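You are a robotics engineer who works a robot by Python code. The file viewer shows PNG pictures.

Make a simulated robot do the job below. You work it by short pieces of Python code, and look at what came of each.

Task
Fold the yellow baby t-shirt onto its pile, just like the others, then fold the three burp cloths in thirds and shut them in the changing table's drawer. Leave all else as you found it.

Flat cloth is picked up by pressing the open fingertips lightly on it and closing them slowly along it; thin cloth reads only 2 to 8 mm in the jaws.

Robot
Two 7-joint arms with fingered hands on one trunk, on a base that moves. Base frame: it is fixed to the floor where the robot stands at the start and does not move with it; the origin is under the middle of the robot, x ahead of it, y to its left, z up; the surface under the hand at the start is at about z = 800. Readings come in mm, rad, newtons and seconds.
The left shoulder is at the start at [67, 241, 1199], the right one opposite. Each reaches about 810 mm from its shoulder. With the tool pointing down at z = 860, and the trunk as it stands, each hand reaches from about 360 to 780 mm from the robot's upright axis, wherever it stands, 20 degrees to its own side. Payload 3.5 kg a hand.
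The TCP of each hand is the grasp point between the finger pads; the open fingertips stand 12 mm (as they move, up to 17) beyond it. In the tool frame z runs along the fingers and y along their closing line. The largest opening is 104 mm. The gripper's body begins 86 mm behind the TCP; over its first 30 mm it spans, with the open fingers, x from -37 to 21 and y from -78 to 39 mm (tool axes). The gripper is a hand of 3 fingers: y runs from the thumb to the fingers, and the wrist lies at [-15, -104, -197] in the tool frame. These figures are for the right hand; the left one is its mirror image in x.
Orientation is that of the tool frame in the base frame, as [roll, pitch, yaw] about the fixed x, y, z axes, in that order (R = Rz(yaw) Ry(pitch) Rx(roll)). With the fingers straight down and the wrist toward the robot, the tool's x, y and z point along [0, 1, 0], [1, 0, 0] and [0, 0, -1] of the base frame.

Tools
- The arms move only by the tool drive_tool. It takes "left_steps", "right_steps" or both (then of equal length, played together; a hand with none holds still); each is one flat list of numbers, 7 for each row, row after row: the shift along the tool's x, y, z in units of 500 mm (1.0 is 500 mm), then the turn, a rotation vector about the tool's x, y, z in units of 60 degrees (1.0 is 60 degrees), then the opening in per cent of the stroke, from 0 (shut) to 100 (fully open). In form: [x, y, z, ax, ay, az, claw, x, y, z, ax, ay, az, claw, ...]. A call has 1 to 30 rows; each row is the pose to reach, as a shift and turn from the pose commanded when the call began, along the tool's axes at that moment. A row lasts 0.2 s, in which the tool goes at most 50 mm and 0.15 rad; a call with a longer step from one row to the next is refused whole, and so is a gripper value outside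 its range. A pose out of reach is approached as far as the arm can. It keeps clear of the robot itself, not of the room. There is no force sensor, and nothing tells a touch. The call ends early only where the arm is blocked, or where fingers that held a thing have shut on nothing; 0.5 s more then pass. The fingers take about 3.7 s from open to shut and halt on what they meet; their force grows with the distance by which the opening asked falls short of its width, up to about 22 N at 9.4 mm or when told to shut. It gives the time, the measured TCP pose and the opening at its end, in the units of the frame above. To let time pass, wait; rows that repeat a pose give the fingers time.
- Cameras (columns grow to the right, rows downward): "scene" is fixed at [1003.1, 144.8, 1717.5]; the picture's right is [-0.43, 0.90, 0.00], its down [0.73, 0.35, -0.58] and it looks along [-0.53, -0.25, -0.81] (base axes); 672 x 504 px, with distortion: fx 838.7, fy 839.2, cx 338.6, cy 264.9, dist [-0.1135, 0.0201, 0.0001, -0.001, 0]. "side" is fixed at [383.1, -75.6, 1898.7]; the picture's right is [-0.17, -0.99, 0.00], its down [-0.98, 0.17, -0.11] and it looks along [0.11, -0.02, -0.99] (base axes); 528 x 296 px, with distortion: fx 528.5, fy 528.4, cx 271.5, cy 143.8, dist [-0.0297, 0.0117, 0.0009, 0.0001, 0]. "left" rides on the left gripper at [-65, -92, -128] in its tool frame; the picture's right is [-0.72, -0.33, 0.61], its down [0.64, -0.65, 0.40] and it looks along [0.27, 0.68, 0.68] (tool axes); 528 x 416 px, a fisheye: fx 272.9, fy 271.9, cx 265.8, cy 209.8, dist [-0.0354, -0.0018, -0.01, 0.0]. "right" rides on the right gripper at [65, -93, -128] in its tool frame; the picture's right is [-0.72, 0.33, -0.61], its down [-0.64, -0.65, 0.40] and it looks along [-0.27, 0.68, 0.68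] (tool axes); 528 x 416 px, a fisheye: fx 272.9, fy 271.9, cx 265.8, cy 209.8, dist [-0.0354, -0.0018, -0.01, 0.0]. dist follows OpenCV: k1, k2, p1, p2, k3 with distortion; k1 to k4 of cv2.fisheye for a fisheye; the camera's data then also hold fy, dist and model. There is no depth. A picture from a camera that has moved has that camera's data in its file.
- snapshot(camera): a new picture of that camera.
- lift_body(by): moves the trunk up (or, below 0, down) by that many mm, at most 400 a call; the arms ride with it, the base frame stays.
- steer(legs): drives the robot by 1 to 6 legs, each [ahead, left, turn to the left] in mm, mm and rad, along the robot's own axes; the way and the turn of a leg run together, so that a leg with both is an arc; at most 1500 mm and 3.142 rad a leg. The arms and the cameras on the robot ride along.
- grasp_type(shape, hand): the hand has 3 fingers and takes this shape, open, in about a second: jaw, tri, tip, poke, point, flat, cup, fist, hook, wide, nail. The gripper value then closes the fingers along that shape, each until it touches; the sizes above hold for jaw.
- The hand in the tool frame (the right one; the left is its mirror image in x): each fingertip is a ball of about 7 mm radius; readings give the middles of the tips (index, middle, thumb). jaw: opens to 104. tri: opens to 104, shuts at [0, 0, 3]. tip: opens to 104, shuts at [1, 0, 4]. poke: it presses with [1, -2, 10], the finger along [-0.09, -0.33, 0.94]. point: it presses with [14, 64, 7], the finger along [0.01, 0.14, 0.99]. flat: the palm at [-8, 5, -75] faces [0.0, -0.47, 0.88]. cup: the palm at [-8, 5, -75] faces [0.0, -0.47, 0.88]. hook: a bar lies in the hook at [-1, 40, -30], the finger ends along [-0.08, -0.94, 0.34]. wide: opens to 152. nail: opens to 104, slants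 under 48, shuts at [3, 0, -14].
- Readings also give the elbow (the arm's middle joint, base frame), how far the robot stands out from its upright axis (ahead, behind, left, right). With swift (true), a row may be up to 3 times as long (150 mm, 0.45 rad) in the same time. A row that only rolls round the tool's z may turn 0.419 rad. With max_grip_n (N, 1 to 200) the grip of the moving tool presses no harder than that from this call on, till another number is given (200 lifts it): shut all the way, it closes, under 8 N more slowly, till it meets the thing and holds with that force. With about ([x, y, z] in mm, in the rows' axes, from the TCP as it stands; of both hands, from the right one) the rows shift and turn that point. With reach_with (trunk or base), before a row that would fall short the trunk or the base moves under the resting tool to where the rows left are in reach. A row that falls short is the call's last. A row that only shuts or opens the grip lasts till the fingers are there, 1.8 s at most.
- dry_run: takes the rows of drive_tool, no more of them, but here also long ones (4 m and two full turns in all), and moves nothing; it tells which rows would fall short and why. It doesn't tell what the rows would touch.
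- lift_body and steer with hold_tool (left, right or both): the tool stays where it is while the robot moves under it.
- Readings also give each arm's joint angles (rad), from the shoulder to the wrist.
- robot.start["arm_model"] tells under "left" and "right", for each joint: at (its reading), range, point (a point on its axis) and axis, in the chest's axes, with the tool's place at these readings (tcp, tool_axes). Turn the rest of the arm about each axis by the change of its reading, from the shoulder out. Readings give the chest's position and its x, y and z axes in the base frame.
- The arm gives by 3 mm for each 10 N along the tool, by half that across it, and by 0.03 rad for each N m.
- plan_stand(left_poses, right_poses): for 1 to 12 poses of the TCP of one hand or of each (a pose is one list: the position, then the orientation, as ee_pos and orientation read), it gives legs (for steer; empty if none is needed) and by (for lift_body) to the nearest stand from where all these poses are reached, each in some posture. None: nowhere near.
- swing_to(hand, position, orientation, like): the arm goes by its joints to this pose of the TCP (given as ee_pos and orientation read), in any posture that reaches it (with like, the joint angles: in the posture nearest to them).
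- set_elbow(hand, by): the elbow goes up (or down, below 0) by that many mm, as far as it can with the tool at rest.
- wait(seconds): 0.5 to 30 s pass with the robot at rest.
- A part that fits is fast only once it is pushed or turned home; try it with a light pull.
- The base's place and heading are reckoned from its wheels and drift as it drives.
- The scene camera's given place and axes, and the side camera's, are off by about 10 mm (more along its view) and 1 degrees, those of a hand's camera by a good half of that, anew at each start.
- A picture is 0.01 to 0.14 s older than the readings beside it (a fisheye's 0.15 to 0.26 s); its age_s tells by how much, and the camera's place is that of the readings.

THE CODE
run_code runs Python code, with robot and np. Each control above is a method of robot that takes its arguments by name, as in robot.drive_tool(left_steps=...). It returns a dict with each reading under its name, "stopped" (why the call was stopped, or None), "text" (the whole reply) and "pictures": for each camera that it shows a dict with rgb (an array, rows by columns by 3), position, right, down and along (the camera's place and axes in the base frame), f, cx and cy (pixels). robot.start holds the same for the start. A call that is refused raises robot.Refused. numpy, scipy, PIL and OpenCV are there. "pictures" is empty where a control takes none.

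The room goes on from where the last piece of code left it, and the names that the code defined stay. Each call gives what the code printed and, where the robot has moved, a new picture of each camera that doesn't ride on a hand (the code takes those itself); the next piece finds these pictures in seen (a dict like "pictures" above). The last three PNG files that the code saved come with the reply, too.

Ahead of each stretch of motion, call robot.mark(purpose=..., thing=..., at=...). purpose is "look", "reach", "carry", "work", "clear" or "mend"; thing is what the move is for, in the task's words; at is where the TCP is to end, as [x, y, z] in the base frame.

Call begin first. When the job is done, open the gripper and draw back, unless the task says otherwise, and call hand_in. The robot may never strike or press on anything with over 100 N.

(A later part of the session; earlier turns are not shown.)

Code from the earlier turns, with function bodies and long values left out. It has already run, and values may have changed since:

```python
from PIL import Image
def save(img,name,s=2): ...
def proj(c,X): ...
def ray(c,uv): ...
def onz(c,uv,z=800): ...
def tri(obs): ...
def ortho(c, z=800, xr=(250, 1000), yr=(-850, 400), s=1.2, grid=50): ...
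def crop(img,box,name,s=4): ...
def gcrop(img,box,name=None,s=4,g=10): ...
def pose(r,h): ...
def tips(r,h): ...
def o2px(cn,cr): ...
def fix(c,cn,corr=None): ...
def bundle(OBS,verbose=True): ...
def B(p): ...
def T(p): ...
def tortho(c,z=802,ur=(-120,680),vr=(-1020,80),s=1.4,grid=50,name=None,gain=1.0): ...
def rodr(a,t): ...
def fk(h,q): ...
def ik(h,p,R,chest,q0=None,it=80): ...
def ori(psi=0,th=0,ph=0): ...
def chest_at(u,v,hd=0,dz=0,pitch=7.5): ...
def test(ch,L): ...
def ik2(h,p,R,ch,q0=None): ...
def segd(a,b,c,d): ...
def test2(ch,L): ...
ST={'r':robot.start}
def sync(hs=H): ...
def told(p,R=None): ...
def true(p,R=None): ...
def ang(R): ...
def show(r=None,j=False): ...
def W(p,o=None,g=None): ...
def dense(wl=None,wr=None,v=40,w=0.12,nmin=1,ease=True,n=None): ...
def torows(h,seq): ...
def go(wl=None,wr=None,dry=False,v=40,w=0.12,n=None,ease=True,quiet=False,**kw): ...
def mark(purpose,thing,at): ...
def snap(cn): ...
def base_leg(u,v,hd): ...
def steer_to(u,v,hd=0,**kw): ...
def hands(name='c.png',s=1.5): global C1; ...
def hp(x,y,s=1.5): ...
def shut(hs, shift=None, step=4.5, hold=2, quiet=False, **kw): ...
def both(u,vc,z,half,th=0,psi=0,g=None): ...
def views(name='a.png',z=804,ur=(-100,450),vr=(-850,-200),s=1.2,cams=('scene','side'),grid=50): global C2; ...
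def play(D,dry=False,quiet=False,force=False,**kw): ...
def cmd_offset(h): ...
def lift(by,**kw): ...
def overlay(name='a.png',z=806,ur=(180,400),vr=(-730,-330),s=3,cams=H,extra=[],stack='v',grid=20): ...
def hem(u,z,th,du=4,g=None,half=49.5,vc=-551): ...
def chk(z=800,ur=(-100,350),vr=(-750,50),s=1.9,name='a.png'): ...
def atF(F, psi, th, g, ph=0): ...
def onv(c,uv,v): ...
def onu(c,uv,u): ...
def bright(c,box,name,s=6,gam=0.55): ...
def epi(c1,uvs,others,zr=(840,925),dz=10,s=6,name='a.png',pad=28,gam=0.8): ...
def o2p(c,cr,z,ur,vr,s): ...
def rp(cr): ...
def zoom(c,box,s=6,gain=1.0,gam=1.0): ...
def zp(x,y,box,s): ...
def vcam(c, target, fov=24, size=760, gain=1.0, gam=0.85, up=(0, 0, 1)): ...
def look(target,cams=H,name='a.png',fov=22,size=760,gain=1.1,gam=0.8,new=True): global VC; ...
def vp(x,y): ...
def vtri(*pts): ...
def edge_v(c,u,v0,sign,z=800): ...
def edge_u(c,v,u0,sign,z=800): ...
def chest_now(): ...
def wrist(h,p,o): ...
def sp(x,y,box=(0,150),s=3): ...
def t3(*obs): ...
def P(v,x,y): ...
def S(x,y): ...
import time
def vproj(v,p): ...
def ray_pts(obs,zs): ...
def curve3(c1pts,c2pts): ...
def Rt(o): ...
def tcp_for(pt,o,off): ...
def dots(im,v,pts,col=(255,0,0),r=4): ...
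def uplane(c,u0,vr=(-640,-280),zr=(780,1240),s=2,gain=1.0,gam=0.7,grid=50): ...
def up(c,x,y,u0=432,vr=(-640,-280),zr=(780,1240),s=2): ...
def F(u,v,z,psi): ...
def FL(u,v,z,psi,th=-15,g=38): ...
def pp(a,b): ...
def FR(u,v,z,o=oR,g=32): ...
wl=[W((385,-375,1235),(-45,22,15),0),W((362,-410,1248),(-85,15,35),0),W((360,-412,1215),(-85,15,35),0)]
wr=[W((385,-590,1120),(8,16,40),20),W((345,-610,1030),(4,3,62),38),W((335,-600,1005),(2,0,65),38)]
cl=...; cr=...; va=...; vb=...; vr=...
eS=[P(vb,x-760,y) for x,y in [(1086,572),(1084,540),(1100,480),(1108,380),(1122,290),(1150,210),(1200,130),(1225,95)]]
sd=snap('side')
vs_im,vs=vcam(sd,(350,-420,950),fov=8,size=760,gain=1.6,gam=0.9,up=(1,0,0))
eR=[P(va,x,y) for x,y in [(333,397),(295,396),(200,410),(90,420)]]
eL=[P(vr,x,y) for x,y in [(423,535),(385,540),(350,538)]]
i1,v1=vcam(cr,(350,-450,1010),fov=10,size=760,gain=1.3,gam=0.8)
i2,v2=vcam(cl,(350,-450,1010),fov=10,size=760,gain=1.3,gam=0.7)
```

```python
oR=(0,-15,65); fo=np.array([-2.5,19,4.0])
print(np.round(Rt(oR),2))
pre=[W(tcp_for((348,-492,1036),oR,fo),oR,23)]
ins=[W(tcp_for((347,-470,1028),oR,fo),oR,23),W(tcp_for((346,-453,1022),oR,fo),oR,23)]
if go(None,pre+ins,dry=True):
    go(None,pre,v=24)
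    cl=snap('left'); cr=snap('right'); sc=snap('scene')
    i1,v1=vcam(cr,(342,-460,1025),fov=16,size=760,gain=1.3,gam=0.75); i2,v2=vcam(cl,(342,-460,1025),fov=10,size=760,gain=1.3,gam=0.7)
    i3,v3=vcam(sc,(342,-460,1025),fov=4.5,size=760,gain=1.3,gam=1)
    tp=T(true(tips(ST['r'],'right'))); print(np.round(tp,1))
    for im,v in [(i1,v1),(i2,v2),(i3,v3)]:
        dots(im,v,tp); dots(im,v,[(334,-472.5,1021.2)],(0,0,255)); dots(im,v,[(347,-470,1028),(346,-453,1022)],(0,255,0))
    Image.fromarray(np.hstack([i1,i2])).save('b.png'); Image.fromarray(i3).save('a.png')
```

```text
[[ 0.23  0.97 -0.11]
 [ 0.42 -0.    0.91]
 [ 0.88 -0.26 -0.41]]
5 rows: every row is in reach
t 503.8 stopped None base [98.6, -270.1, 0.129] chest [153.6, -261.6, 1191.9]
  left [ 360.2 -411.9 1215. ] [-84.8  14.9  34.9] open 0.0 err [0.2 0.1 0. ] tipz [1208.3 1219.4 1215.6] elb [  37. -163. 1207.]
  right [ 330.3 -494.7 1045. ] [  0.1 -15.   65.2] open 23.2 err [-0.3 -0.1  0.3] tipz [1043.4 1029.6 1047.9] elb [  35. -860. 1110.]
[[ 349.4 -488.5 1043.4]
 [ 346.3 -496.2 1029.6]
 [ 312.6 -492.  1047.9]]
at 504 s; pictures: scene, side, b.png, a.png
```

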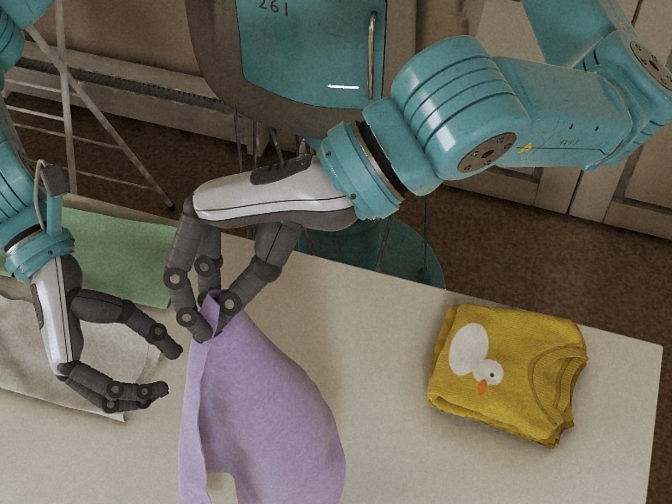

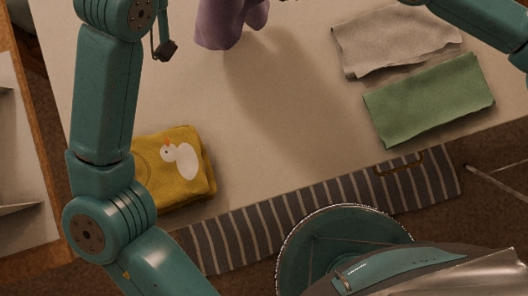

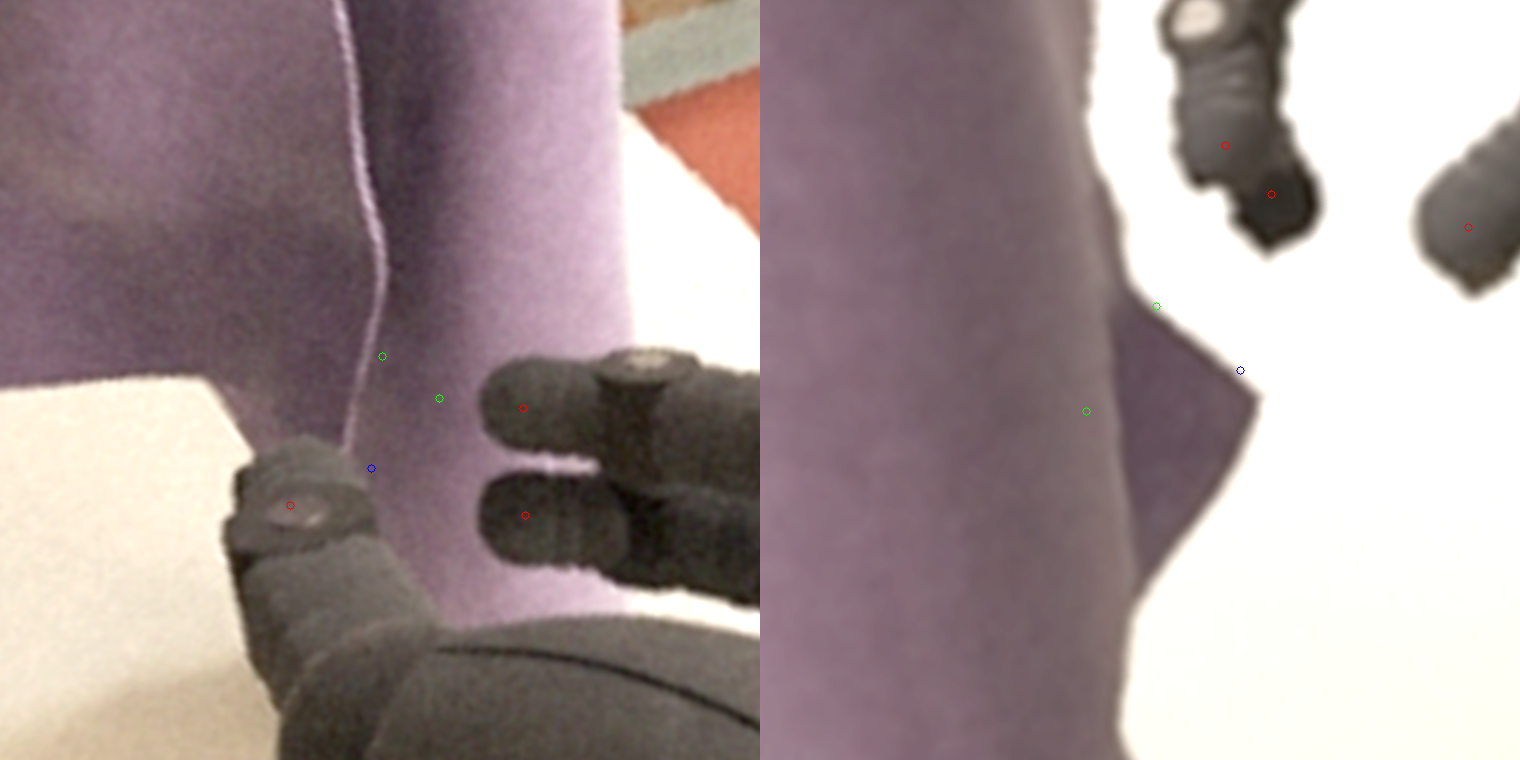

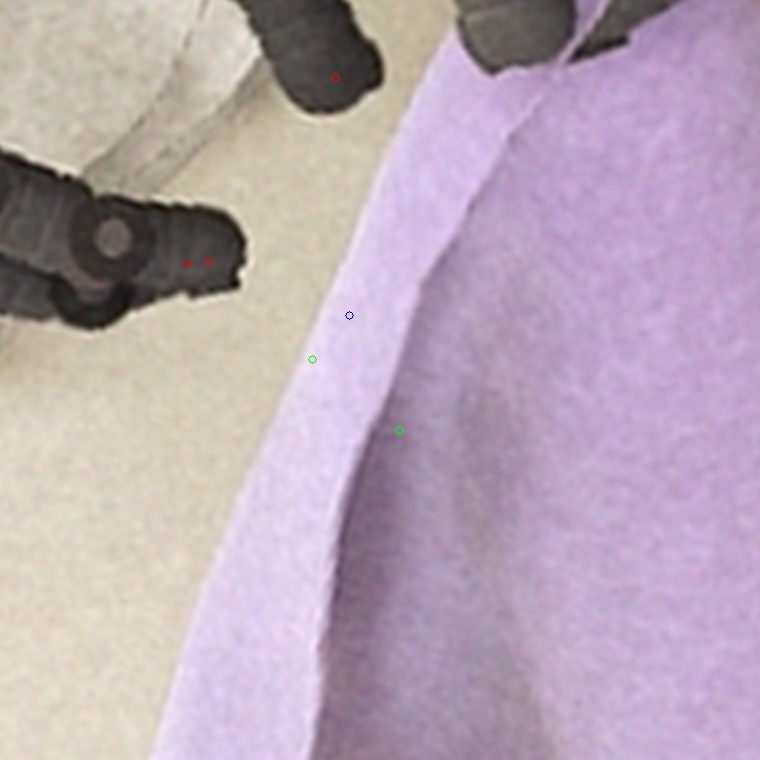

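```python
ins=[W(tcp_for((346,-470,1029),oR,fo),oR,23),W(tcp_for((345,-451,1023),oR,fo),oR,23)]
go(None,ins,v=12,quiet=True)
yy=Rt(oR)[:,1]
shut(['right'],shift={'right':tuple(7*yy)},step=5,hold=1)
cl=snap('left'); cr=snap('right')
i1,v1=vcam(cr,(338,-455,1027),fov=16,size=760,gain=1.3,gam=0.75); i2,v2=vcam(cl,(338,-460,1027),fov=10,size=760,gain=1.3,gam=0.7)
Image.fromarray(np.hstack([i1,i2])).save('b.png')
```

```text
t 506.5 stopped None base [98.6, -270.1, 0.129] chest [153.6, -261.6, 1191.7]
  left [ 360.1 -411.9 1215. ] [-84.8  14.9  34.9] open 0.0 err [0.1 0.1 0. ] tipz [1208.3 1219.4 1215.6] elb [  37. -163. 1207.]
  right [ 333.9 -453.8 1030.7] [  0.3 -15.   65.3] open 4.4 err [-0.5 -0.2  0.8] tipz [1033.3 1017.8 1032.4] elb [  44. -826. 1108.]
at 506 s; pictures: scene, side, b.png
```

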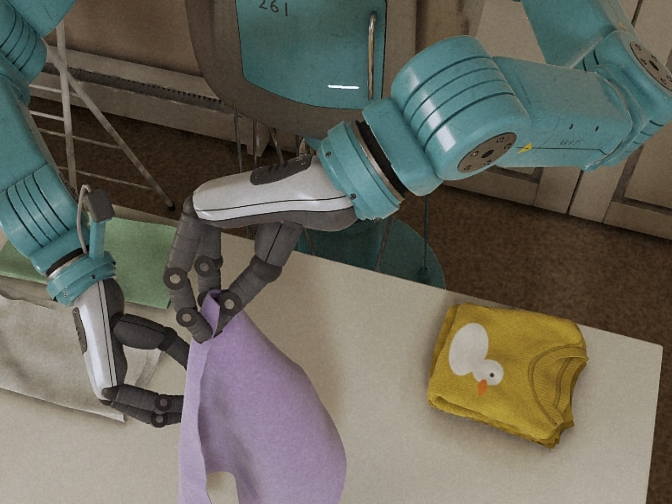

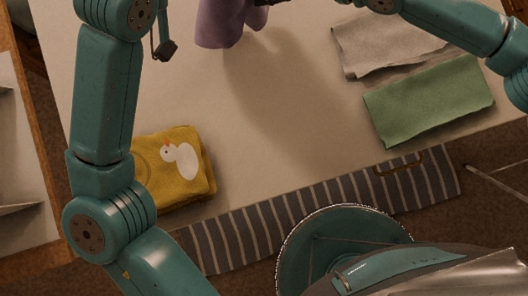

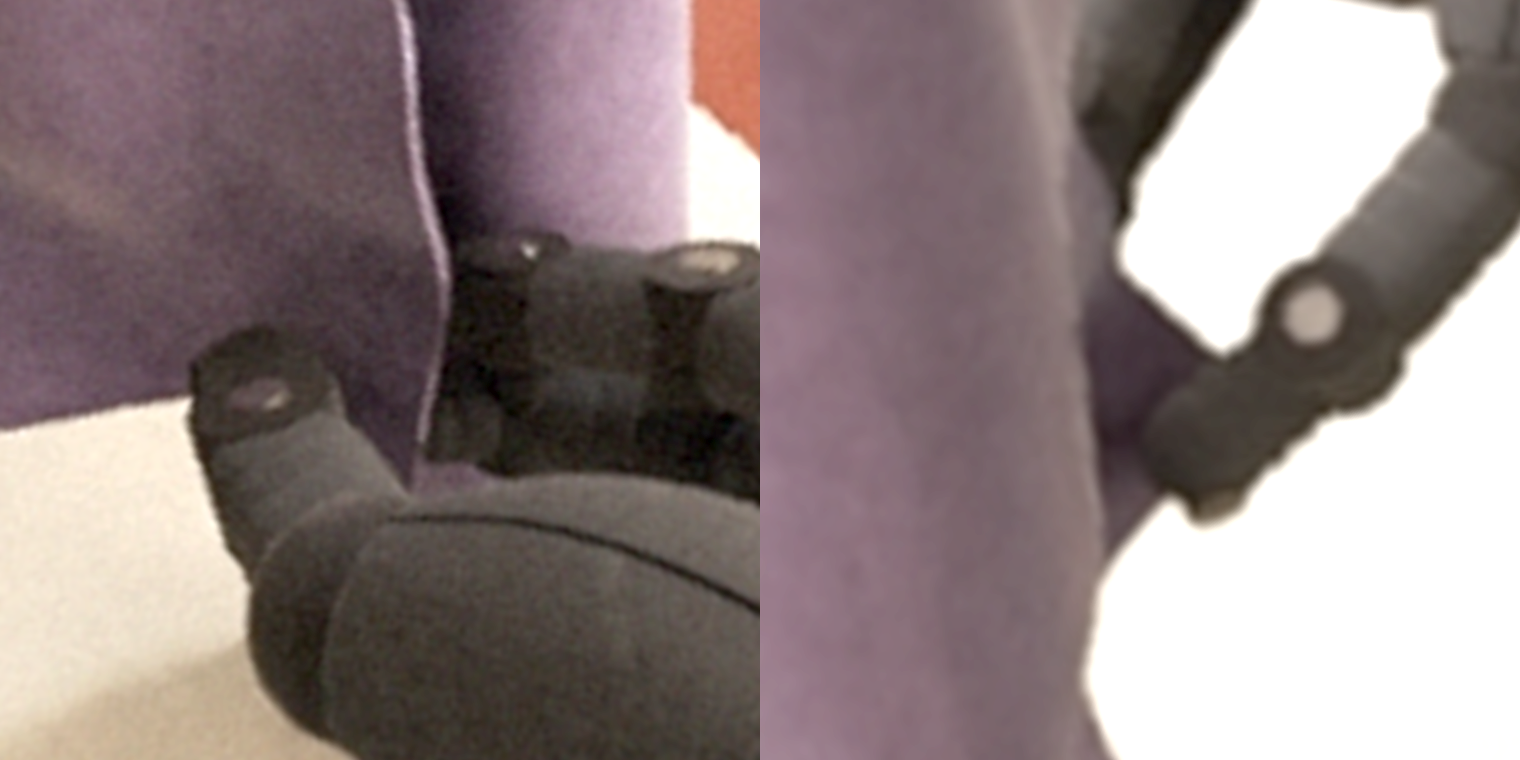

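```python
pL0=np.array([360,-412,1215.]); pL1=np.array([402,-355,1188.])
wl=[];wr=[]
for k,a in enumerate([26,42,58,74,90]):
    s=(a-13)/77
    pl=pL0+(pL1-pL0)*s+np.array([0,0,14*np.sin(np.pi*s)]); rr=188 if a<90 else 190
    du=-26*(1-s)
    rel=np.array([du,-np.sin(np.radians(a)),-np.cos(np.radians(a))]); rel[1:]*=np.sqrt(rr**2-du**2)
    q=min(1,s*1.2)
    wl.append(W(pl,(-85+74*q,15+11*q,35*(1-q)),0)); wr.append(W(pl+rel,(10*s,-15+41*s,65*(1-s)),0))
if go(wl,wr,dry=True,v=25):
    mark('work','purple burp cloth: spread it between the hands',wr[-1][0])
    go(wl,wr,v=24)
    time.sleep(2.0)
    cl=snap('left'); cr=snap('right')
    Image.fromarray(np.hstack([uplane(cl,408,zr=(760,1220)),uplane(cr,408,zr=(760,1220))])).save('a.png'); hands()
```

```text
14 rows: every row is in reach
t 512.9 stopped None base [98.6, -270.1, 0.129] chest [153.6, -261.7, 1192.0]
  left [ 401.9 -355.3 1187.7] [-10.8  26.2  -0. ] open 0.0 err [-0.1 -0.3 -0.3] tipz [1185.8 1184.4 1186.5] elb [  30. -148. 1199.]
  right [ 402.3 -546.  1188.9] [ 9.9 26.   0.2] open 0.0 err [ 0.3 -1.   0.9] tipz [1186.4 1185.7 1183. ] elb [  50. -801. 1263.]
at 516 s; pictures: scene, side, a.png, c.png
```

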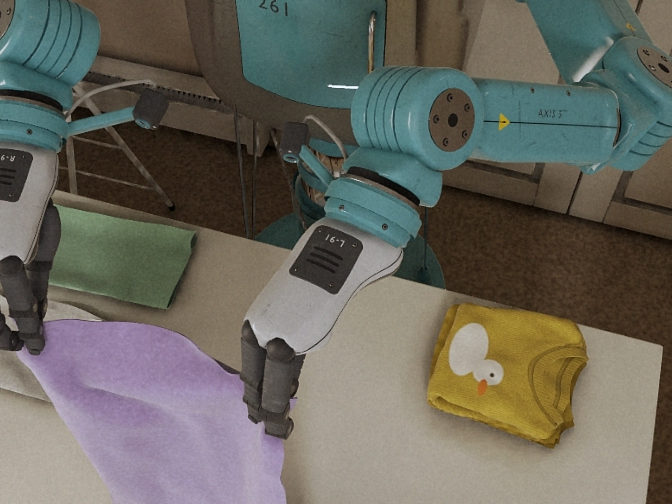

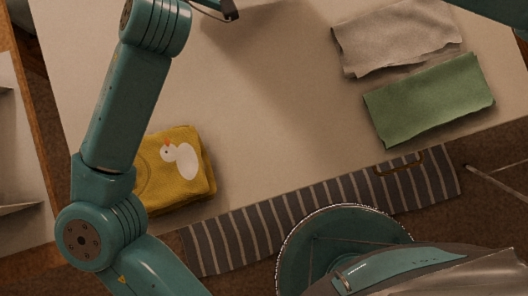

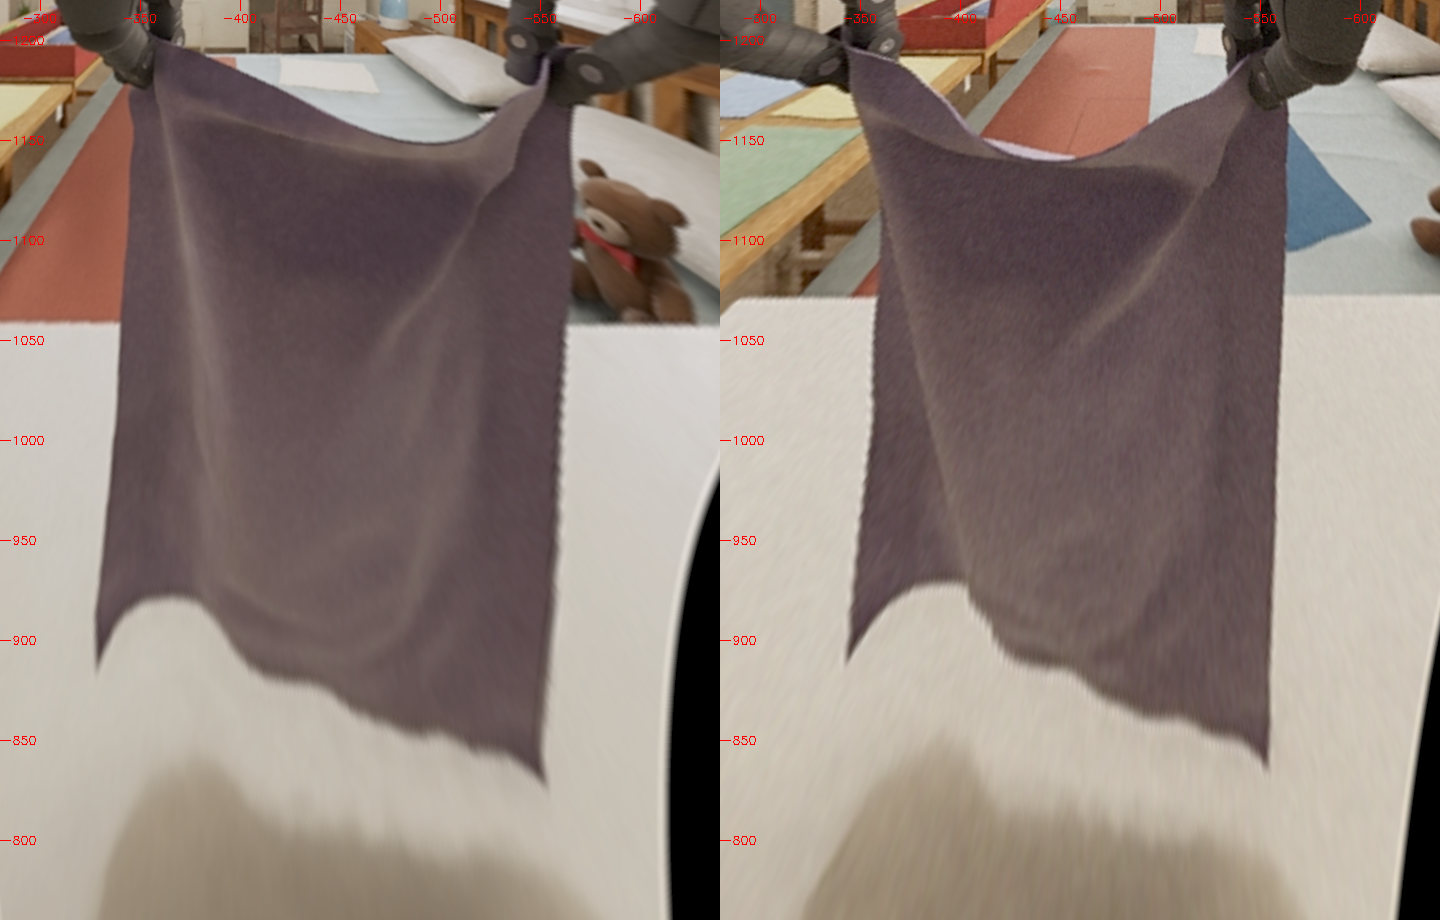

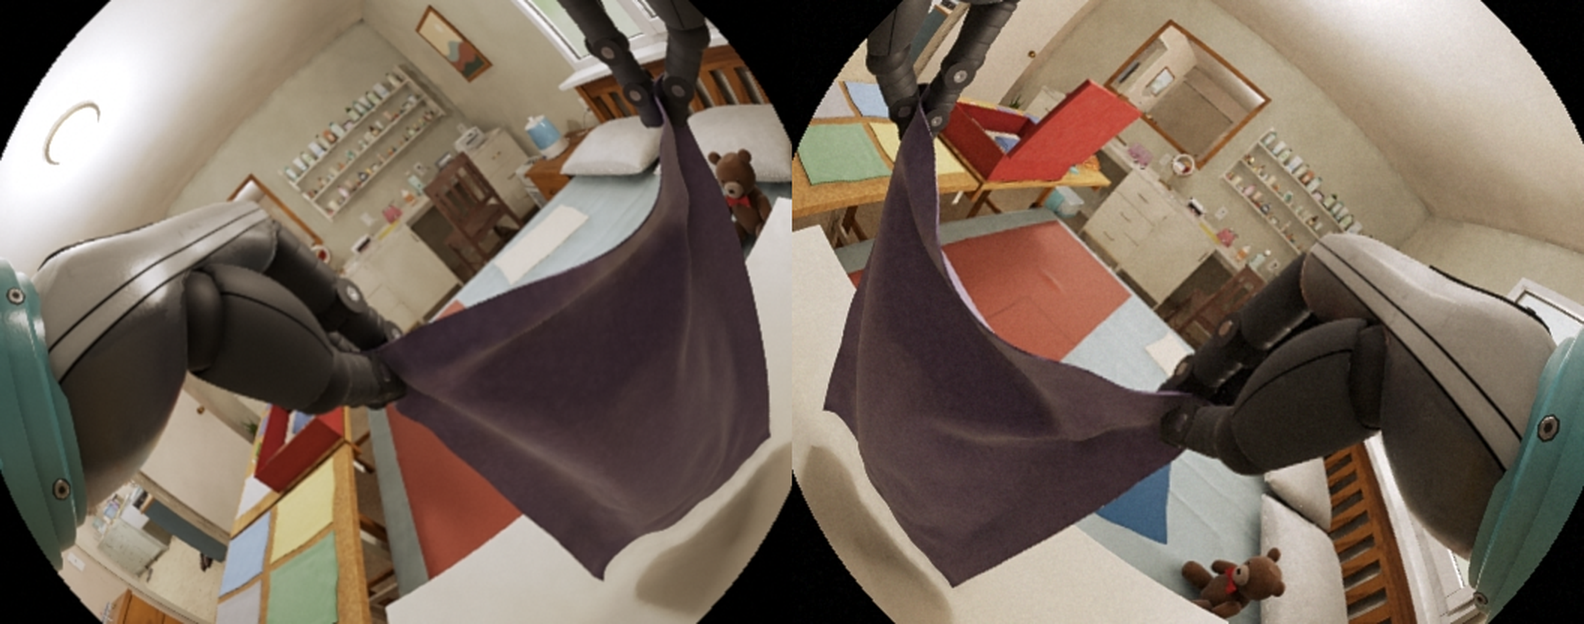

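```python
print(t3(up(cl,97,672,408,zr=(760,1220)),up(cr,846-720,663,408,zr=(760,1220))),t3(up(cl,547,790,408,zr=(760,1220)),up(cr,1269-720,772,408,zr=(760,1220))))
go([W((402,-339,1186),(-11,26,0),0)],[W((402,-551,1186),(10,26,0),0)],v=7)
time.sleep(2.5)
cl=snap('left'); cr=snap('right')
Image.fromarray(np.hstack([uplane(cl,408,zr=(760,1220)),uplane(cr,408,zr=(760,1220))])).save('a.png')
```

```text
(array([ 429.9, -319.8,  833.4]), [[-0.1, -0.1], [-0.0, 0.1]]) (array([ 412.4, -556.5,  817.1]), [[-0.5, -0.4], [-0.4, 0.6]])
t 517.7 stopped None base [98.6, -270.1, 0.129] chest [153.6, -261.6, 1192.0]
  left [ 402.1 -340.  1186.1] [-10.8  26.2   0. ] open 0.0 err [ 0.1 -1.   0.1] tipz [1184.2 1182.8 1184.9] elb [  25. -139. 1196.]
  right [ 401.7 -550.3 1186.2] [10.  26.   0.4] open 0.0 err [-0.3  0.7  0.2] tipz [1183.7 1183.  1180.3] elb [  49. -806. 1261.]
at 519 s; pictures: scene, side, a.png
```

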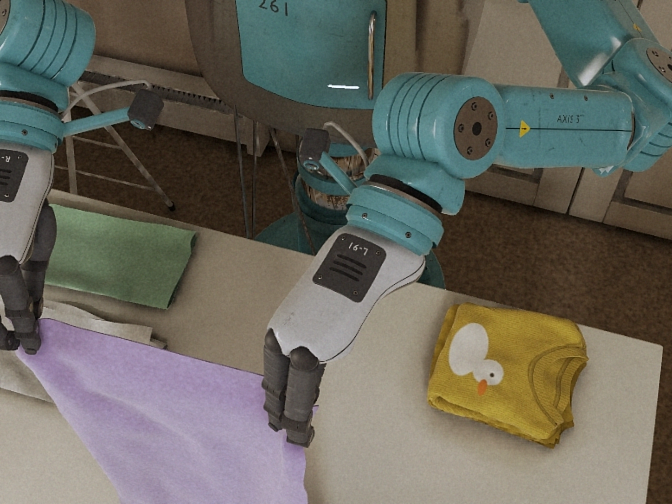

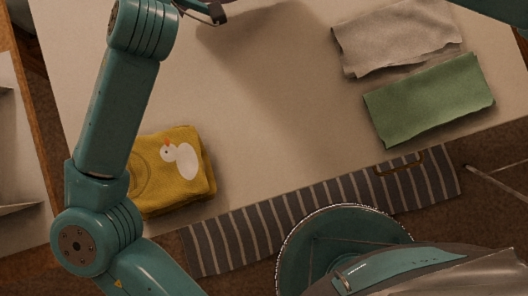

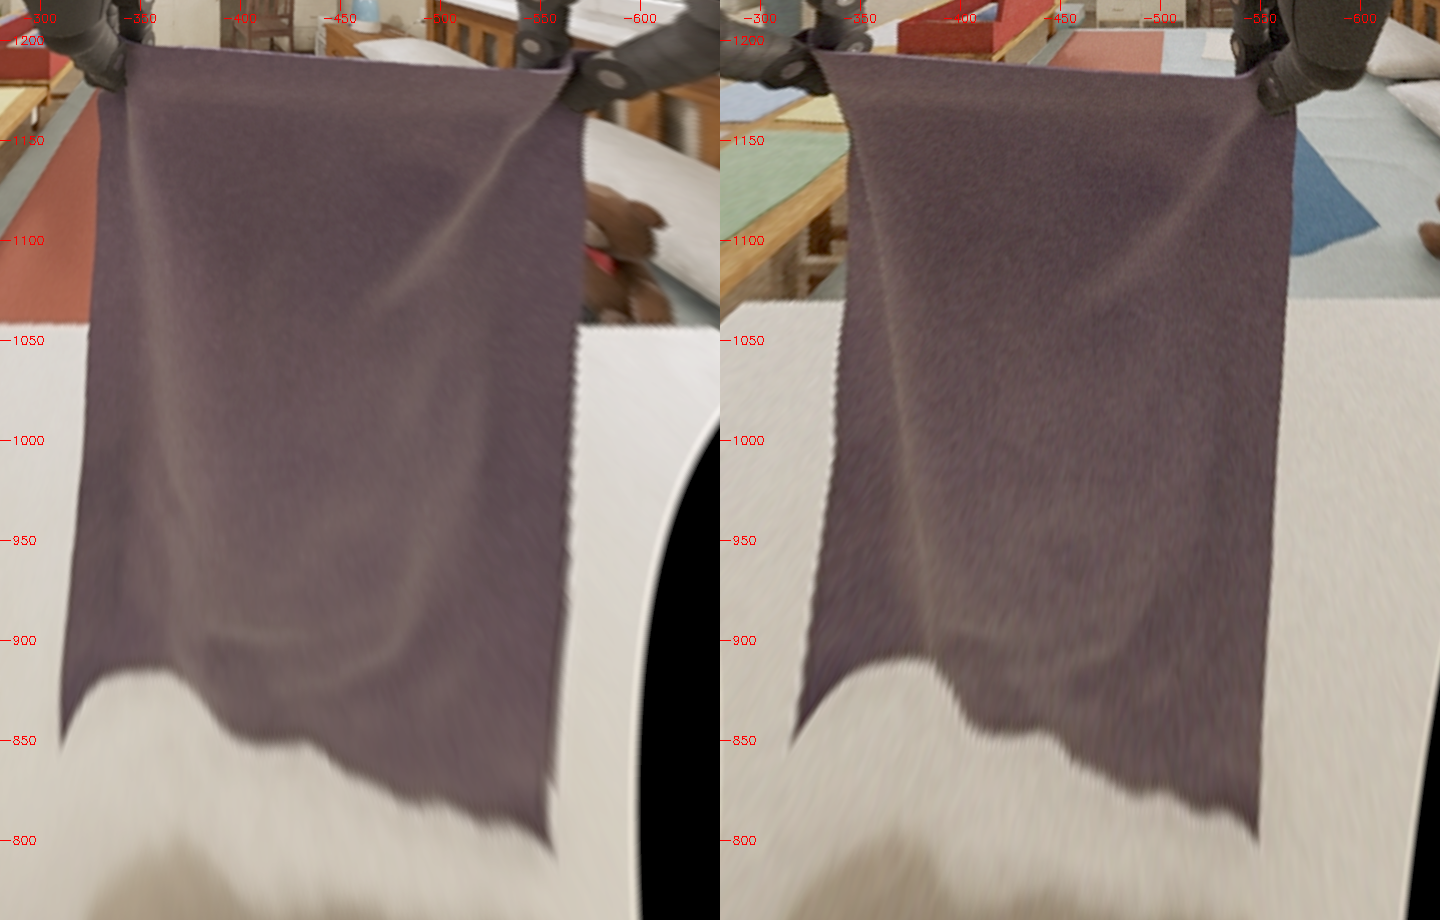

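```python
Z=dict(u0=408,zr=(760,1220))
print(t3(up(cl,62,747,**Z),up(cr,790-720,750,**Z)),t3(up(cl,553,853,**Z),up(cr,1258-720,843,**Z)))
print(t3(up(cl,305,741,**Z),up(cr,1037-720,733,**Z)),t3(up(cl,150,668,**Z),up(cr,910-720,658,**Z)))
```

```text
(array([ 413.4, -308.7,  831.5]), [[0.2, 0.1], [0.1, -0.2]]) (array([ 400.9, -547.3,  817.2]), [[-0.3, -0.3], [-0.3, 0.4]])
(array([ 415.4, -435. ,  832.1]), [[-0.2, -0.2], [-0.2, 0.2]]) (array([ 434.9, -351.4,  824.1]), [[-0.0, -0.1], [-0.1, 0.1]])
at 519 s; pictures: none, as the robot has not moved
```

```python
go([W((402,-340,1176),(-11,26,0),0)],[W((402,-550,1188),(10,26,0),0)],v=5,quiet=True)
time.sleep(1.5)
path=[(368,1162,23),(330,1140,20),(274,1092,15),(194,1011,6),(122,934,-6),(92,890,-10)]
wl=[W((u,-341,z-12),(-11,t,0),0) for u,z,t in path]; wr=[W((u,-550,z),(10,t,0),0) for u,z,t in path]
wl[-1]=W((96,-341,882),(-11,-10,0),0)
if go(wl,wr,dry=True):
    mark('work','purple burp cloth: lay it flat',wr[-1][0])
    go(wl,wr,v=[18,22,28,30,28,20])
    views('a.png',z=803,ur=(0,440),vr=(-660,-260),s=1.9,cams=('scene','side')); hands()
```

```text
12 rows: every row is in reach
t 524.4 stopped None base [98.6, -270.1, 0.129] chest [153.6, -261.7, 1191.9]
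  left [  96.  -341.5  881.7] [-10.8 -10.2   0.1] open 0.0 err [-0.  -0.5 -0.3] tipz [877.2 876.  879. ] elb [ -69.  -53. 1094.]
  right [  91.6 -550.1  889.9] [ 9.9 -9.9  0.3] open 0.0 err [-0.4 -0.1 -0.1] tipz [885.2 885.9 888.2] elb [  45. -853. 1150.]
at 525 s; pictures: scene, side, a.png, c.png
```

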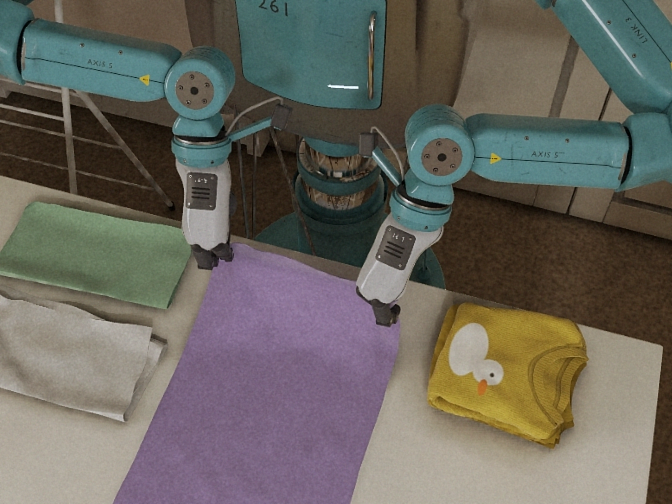

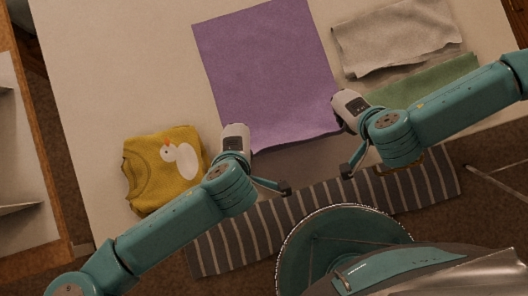

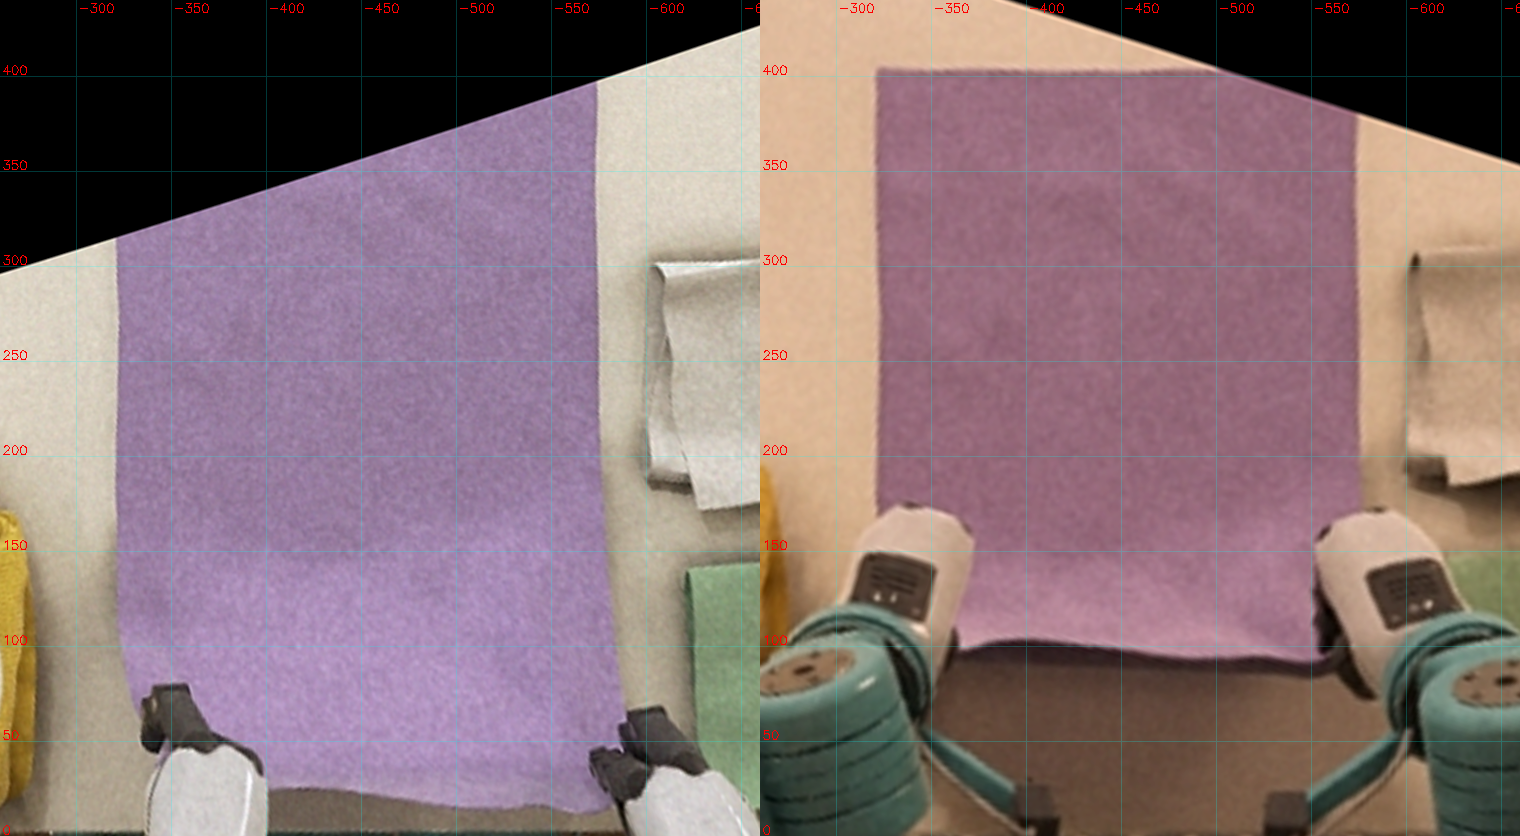

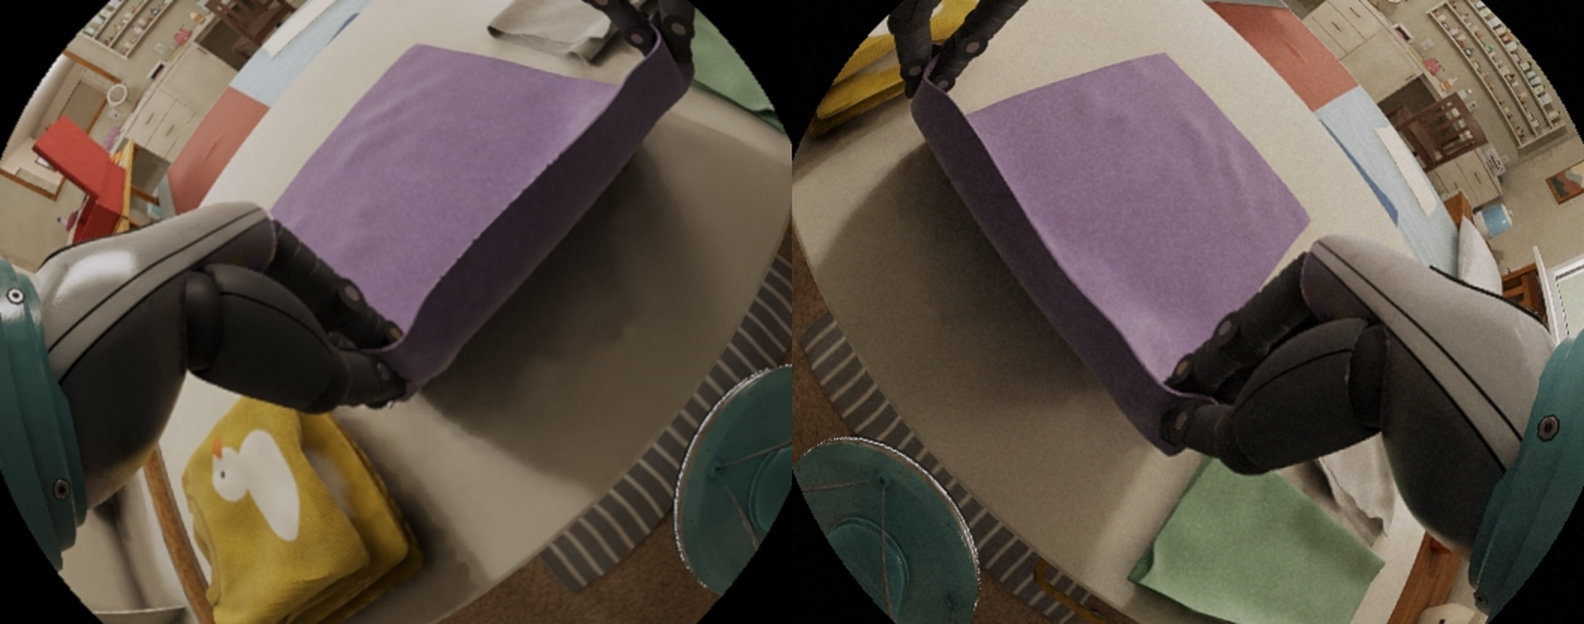

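```python
wl=[W((69,-342,880),(-11,-13,0),0)]; wr=[W((64,-550,888),(10,-12,0),0)]
if go(wl,wr,dry=True):
    go(wl,wr,v=10,quiet=True)
    sd=snap('side'); Image.fromarray(tortho(sd,z=803,ur=(300,440),vr=(-660,-260),s=2.5,grid=20,gain=1.25)).save('a.png')
```

```text
2 rows: every row is in reach
at 526 s; pictures: scene, side, a.png
```

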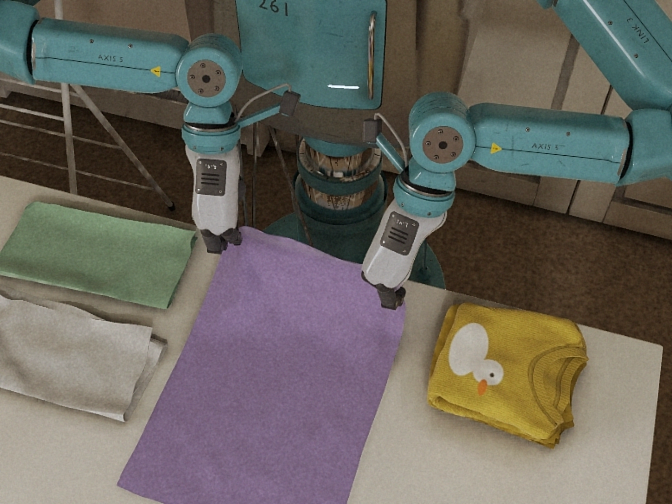

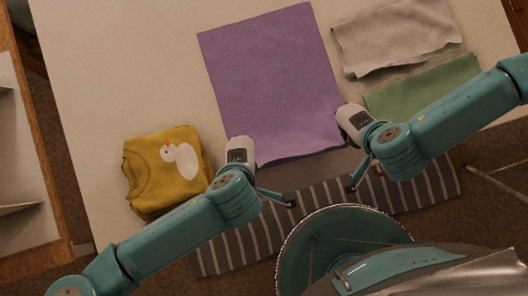

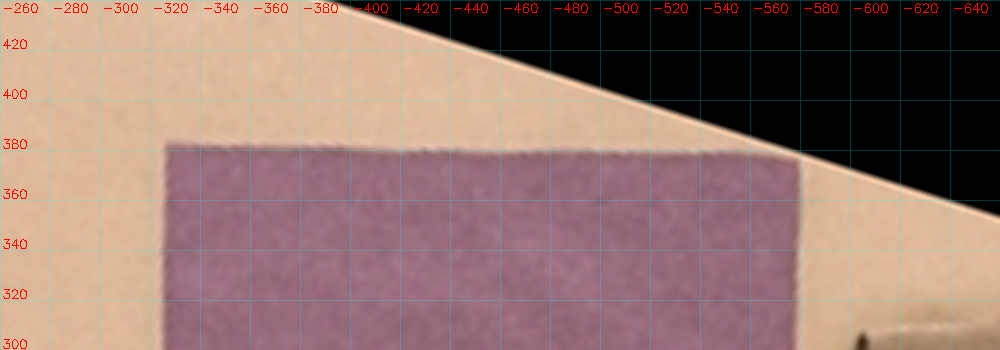

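```python
wl=[W((88,-344,866),(-11,-13,0),0),W((135,-346,868),(-9,-15,0),0),W((182,-347,850),(-7,-17,0),0),W((210,-347,826),(-6,-18,0),0)]
wr=[W((86,-553,874),(10,-13,0),0),W((138,-555,874),(9,-15,0),0),W((188,-556,853),(7,-17,0),0),W((218,-556,826),(6,-18,0),0)]
if go(wl,wr,dry=True):
    mark('work','purple burp cloth: fold the near third',wr[-1][0])
    go(wl,wr,v=[18,22,22,14])
    views('a.png',z=808,ur=(60,420),vr=(-640,-260),s=2,cams=('scene','side')); hands()
```

```text
6 rows: every row is in reach
t 528.4 stopped None base [98.6, -270.1, 0.129] chest [153.7, -261.6, 1191.6]
  left [ 210.  -346.8  825.6] [ -5.9 -18.    0.1] open 0.0 err [-0.   0.2 -0.4] tipz [820.7 819.7 824.3] elb [ -12. -121. 1074.]
  right [ 217.9 -555.8  826.1] [  6.3 -18.1   0.1] open 0.0 err [-0.1  0.2  0.1] tipz [821.1 822.2 825.6] elb [  50. -810. 1120.]
at 528 s; pictures: scene, side, a.png, c.png
```

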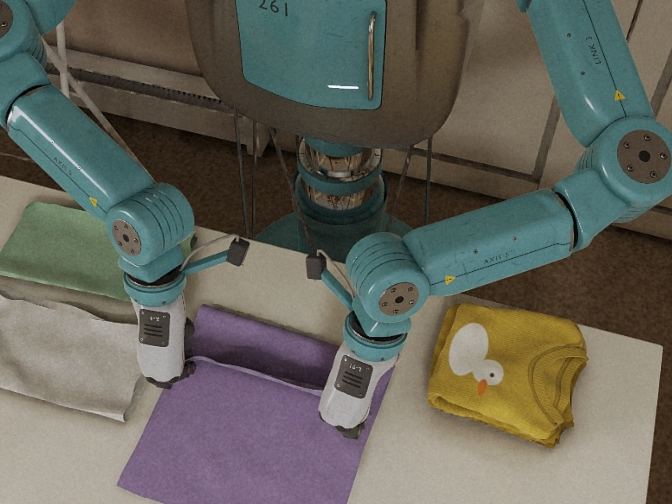

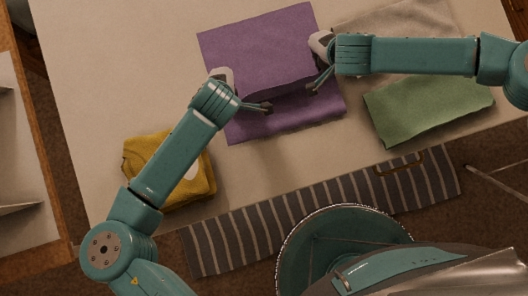

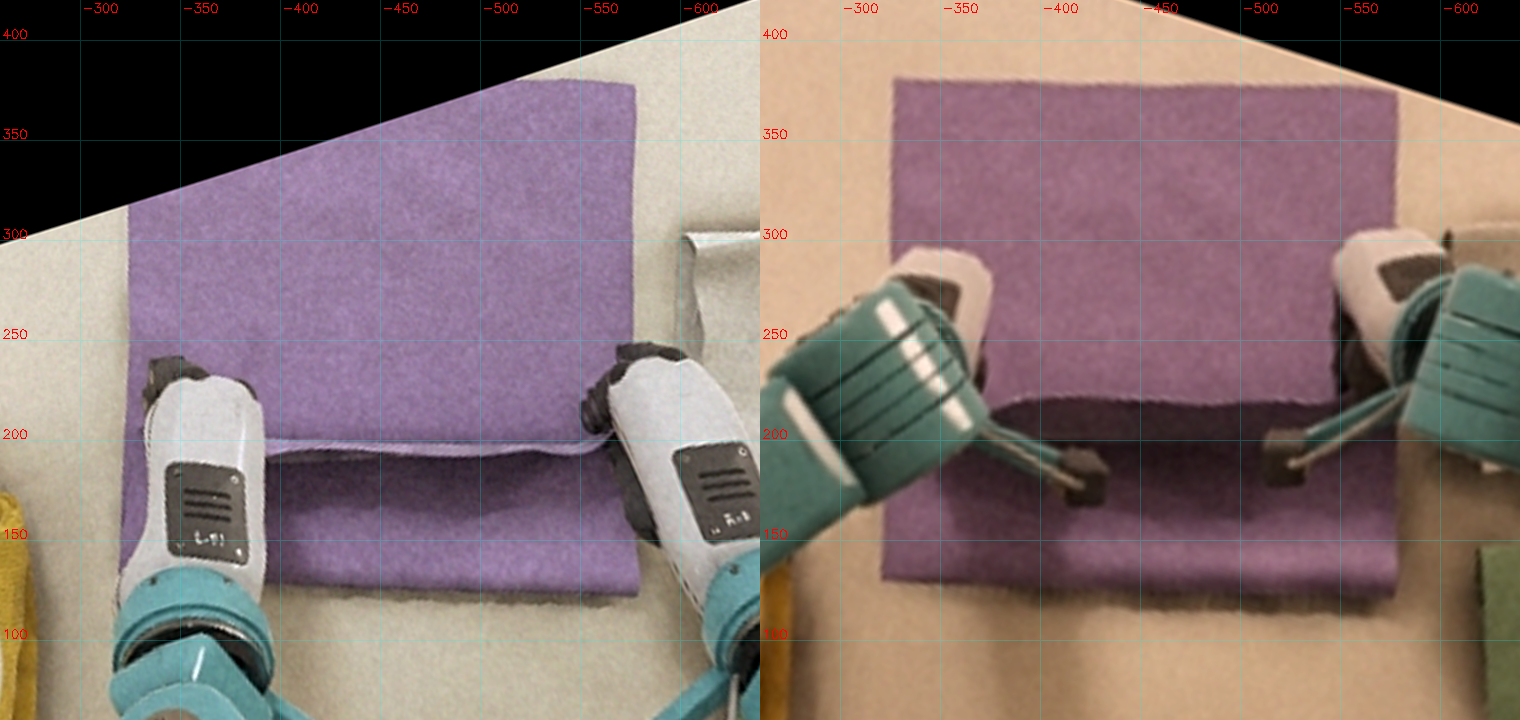

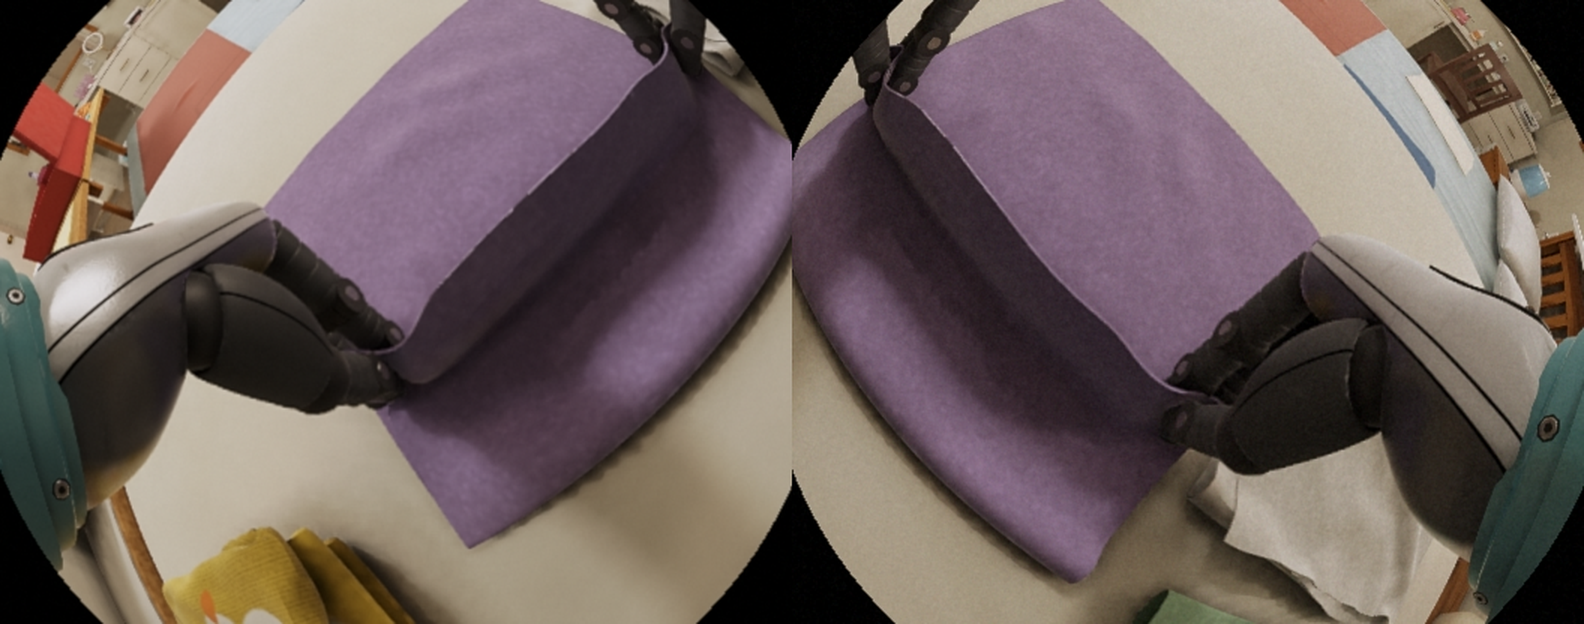

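```python
wl=[W((221,-347,823),(-6,-18,0),0),W((228,-347,824),(-6,-14,0),16),W((246,-347,826),(-5,-4,0),36),W((280,-346,828),(-5,2,0),34)]
wr=[W((232,-556,822),(6,-18,0),0),W((238,-556,824),(6,-14,0),16),W((254,-556,826),(6,-4,0),36),W((284,-557,828),(6,2,0),34)]
go(wl,wr,v=[8,8,9,12])
views('a.png',z=806,ur=(60,420),vr=(-640,-260),s=2,cams=('scene','side')); hands()
```

```text
t 531.5 stopped None base [98.6, -270.1, 0.129] chest [153.7, -261.7, 1191.8]
  left [ 279.7 -346.4  827.9] [-5.1  2.1 -0.1] open 32.7 err [-0.3 -0.4 -0.1] tipz [825.  824.8 823.9] elb [ -19. -119. 1063.]
  right [ 284.1 -556.7  827.5] [6.1 2.  0.1] open 36.6 err [ 0.1  0.3 -0.5] tipz [823.7 825.4 823.3] elb [  47. -815. 1112.]
at 532 s; pictures: scene, side, a.png, c.png
```

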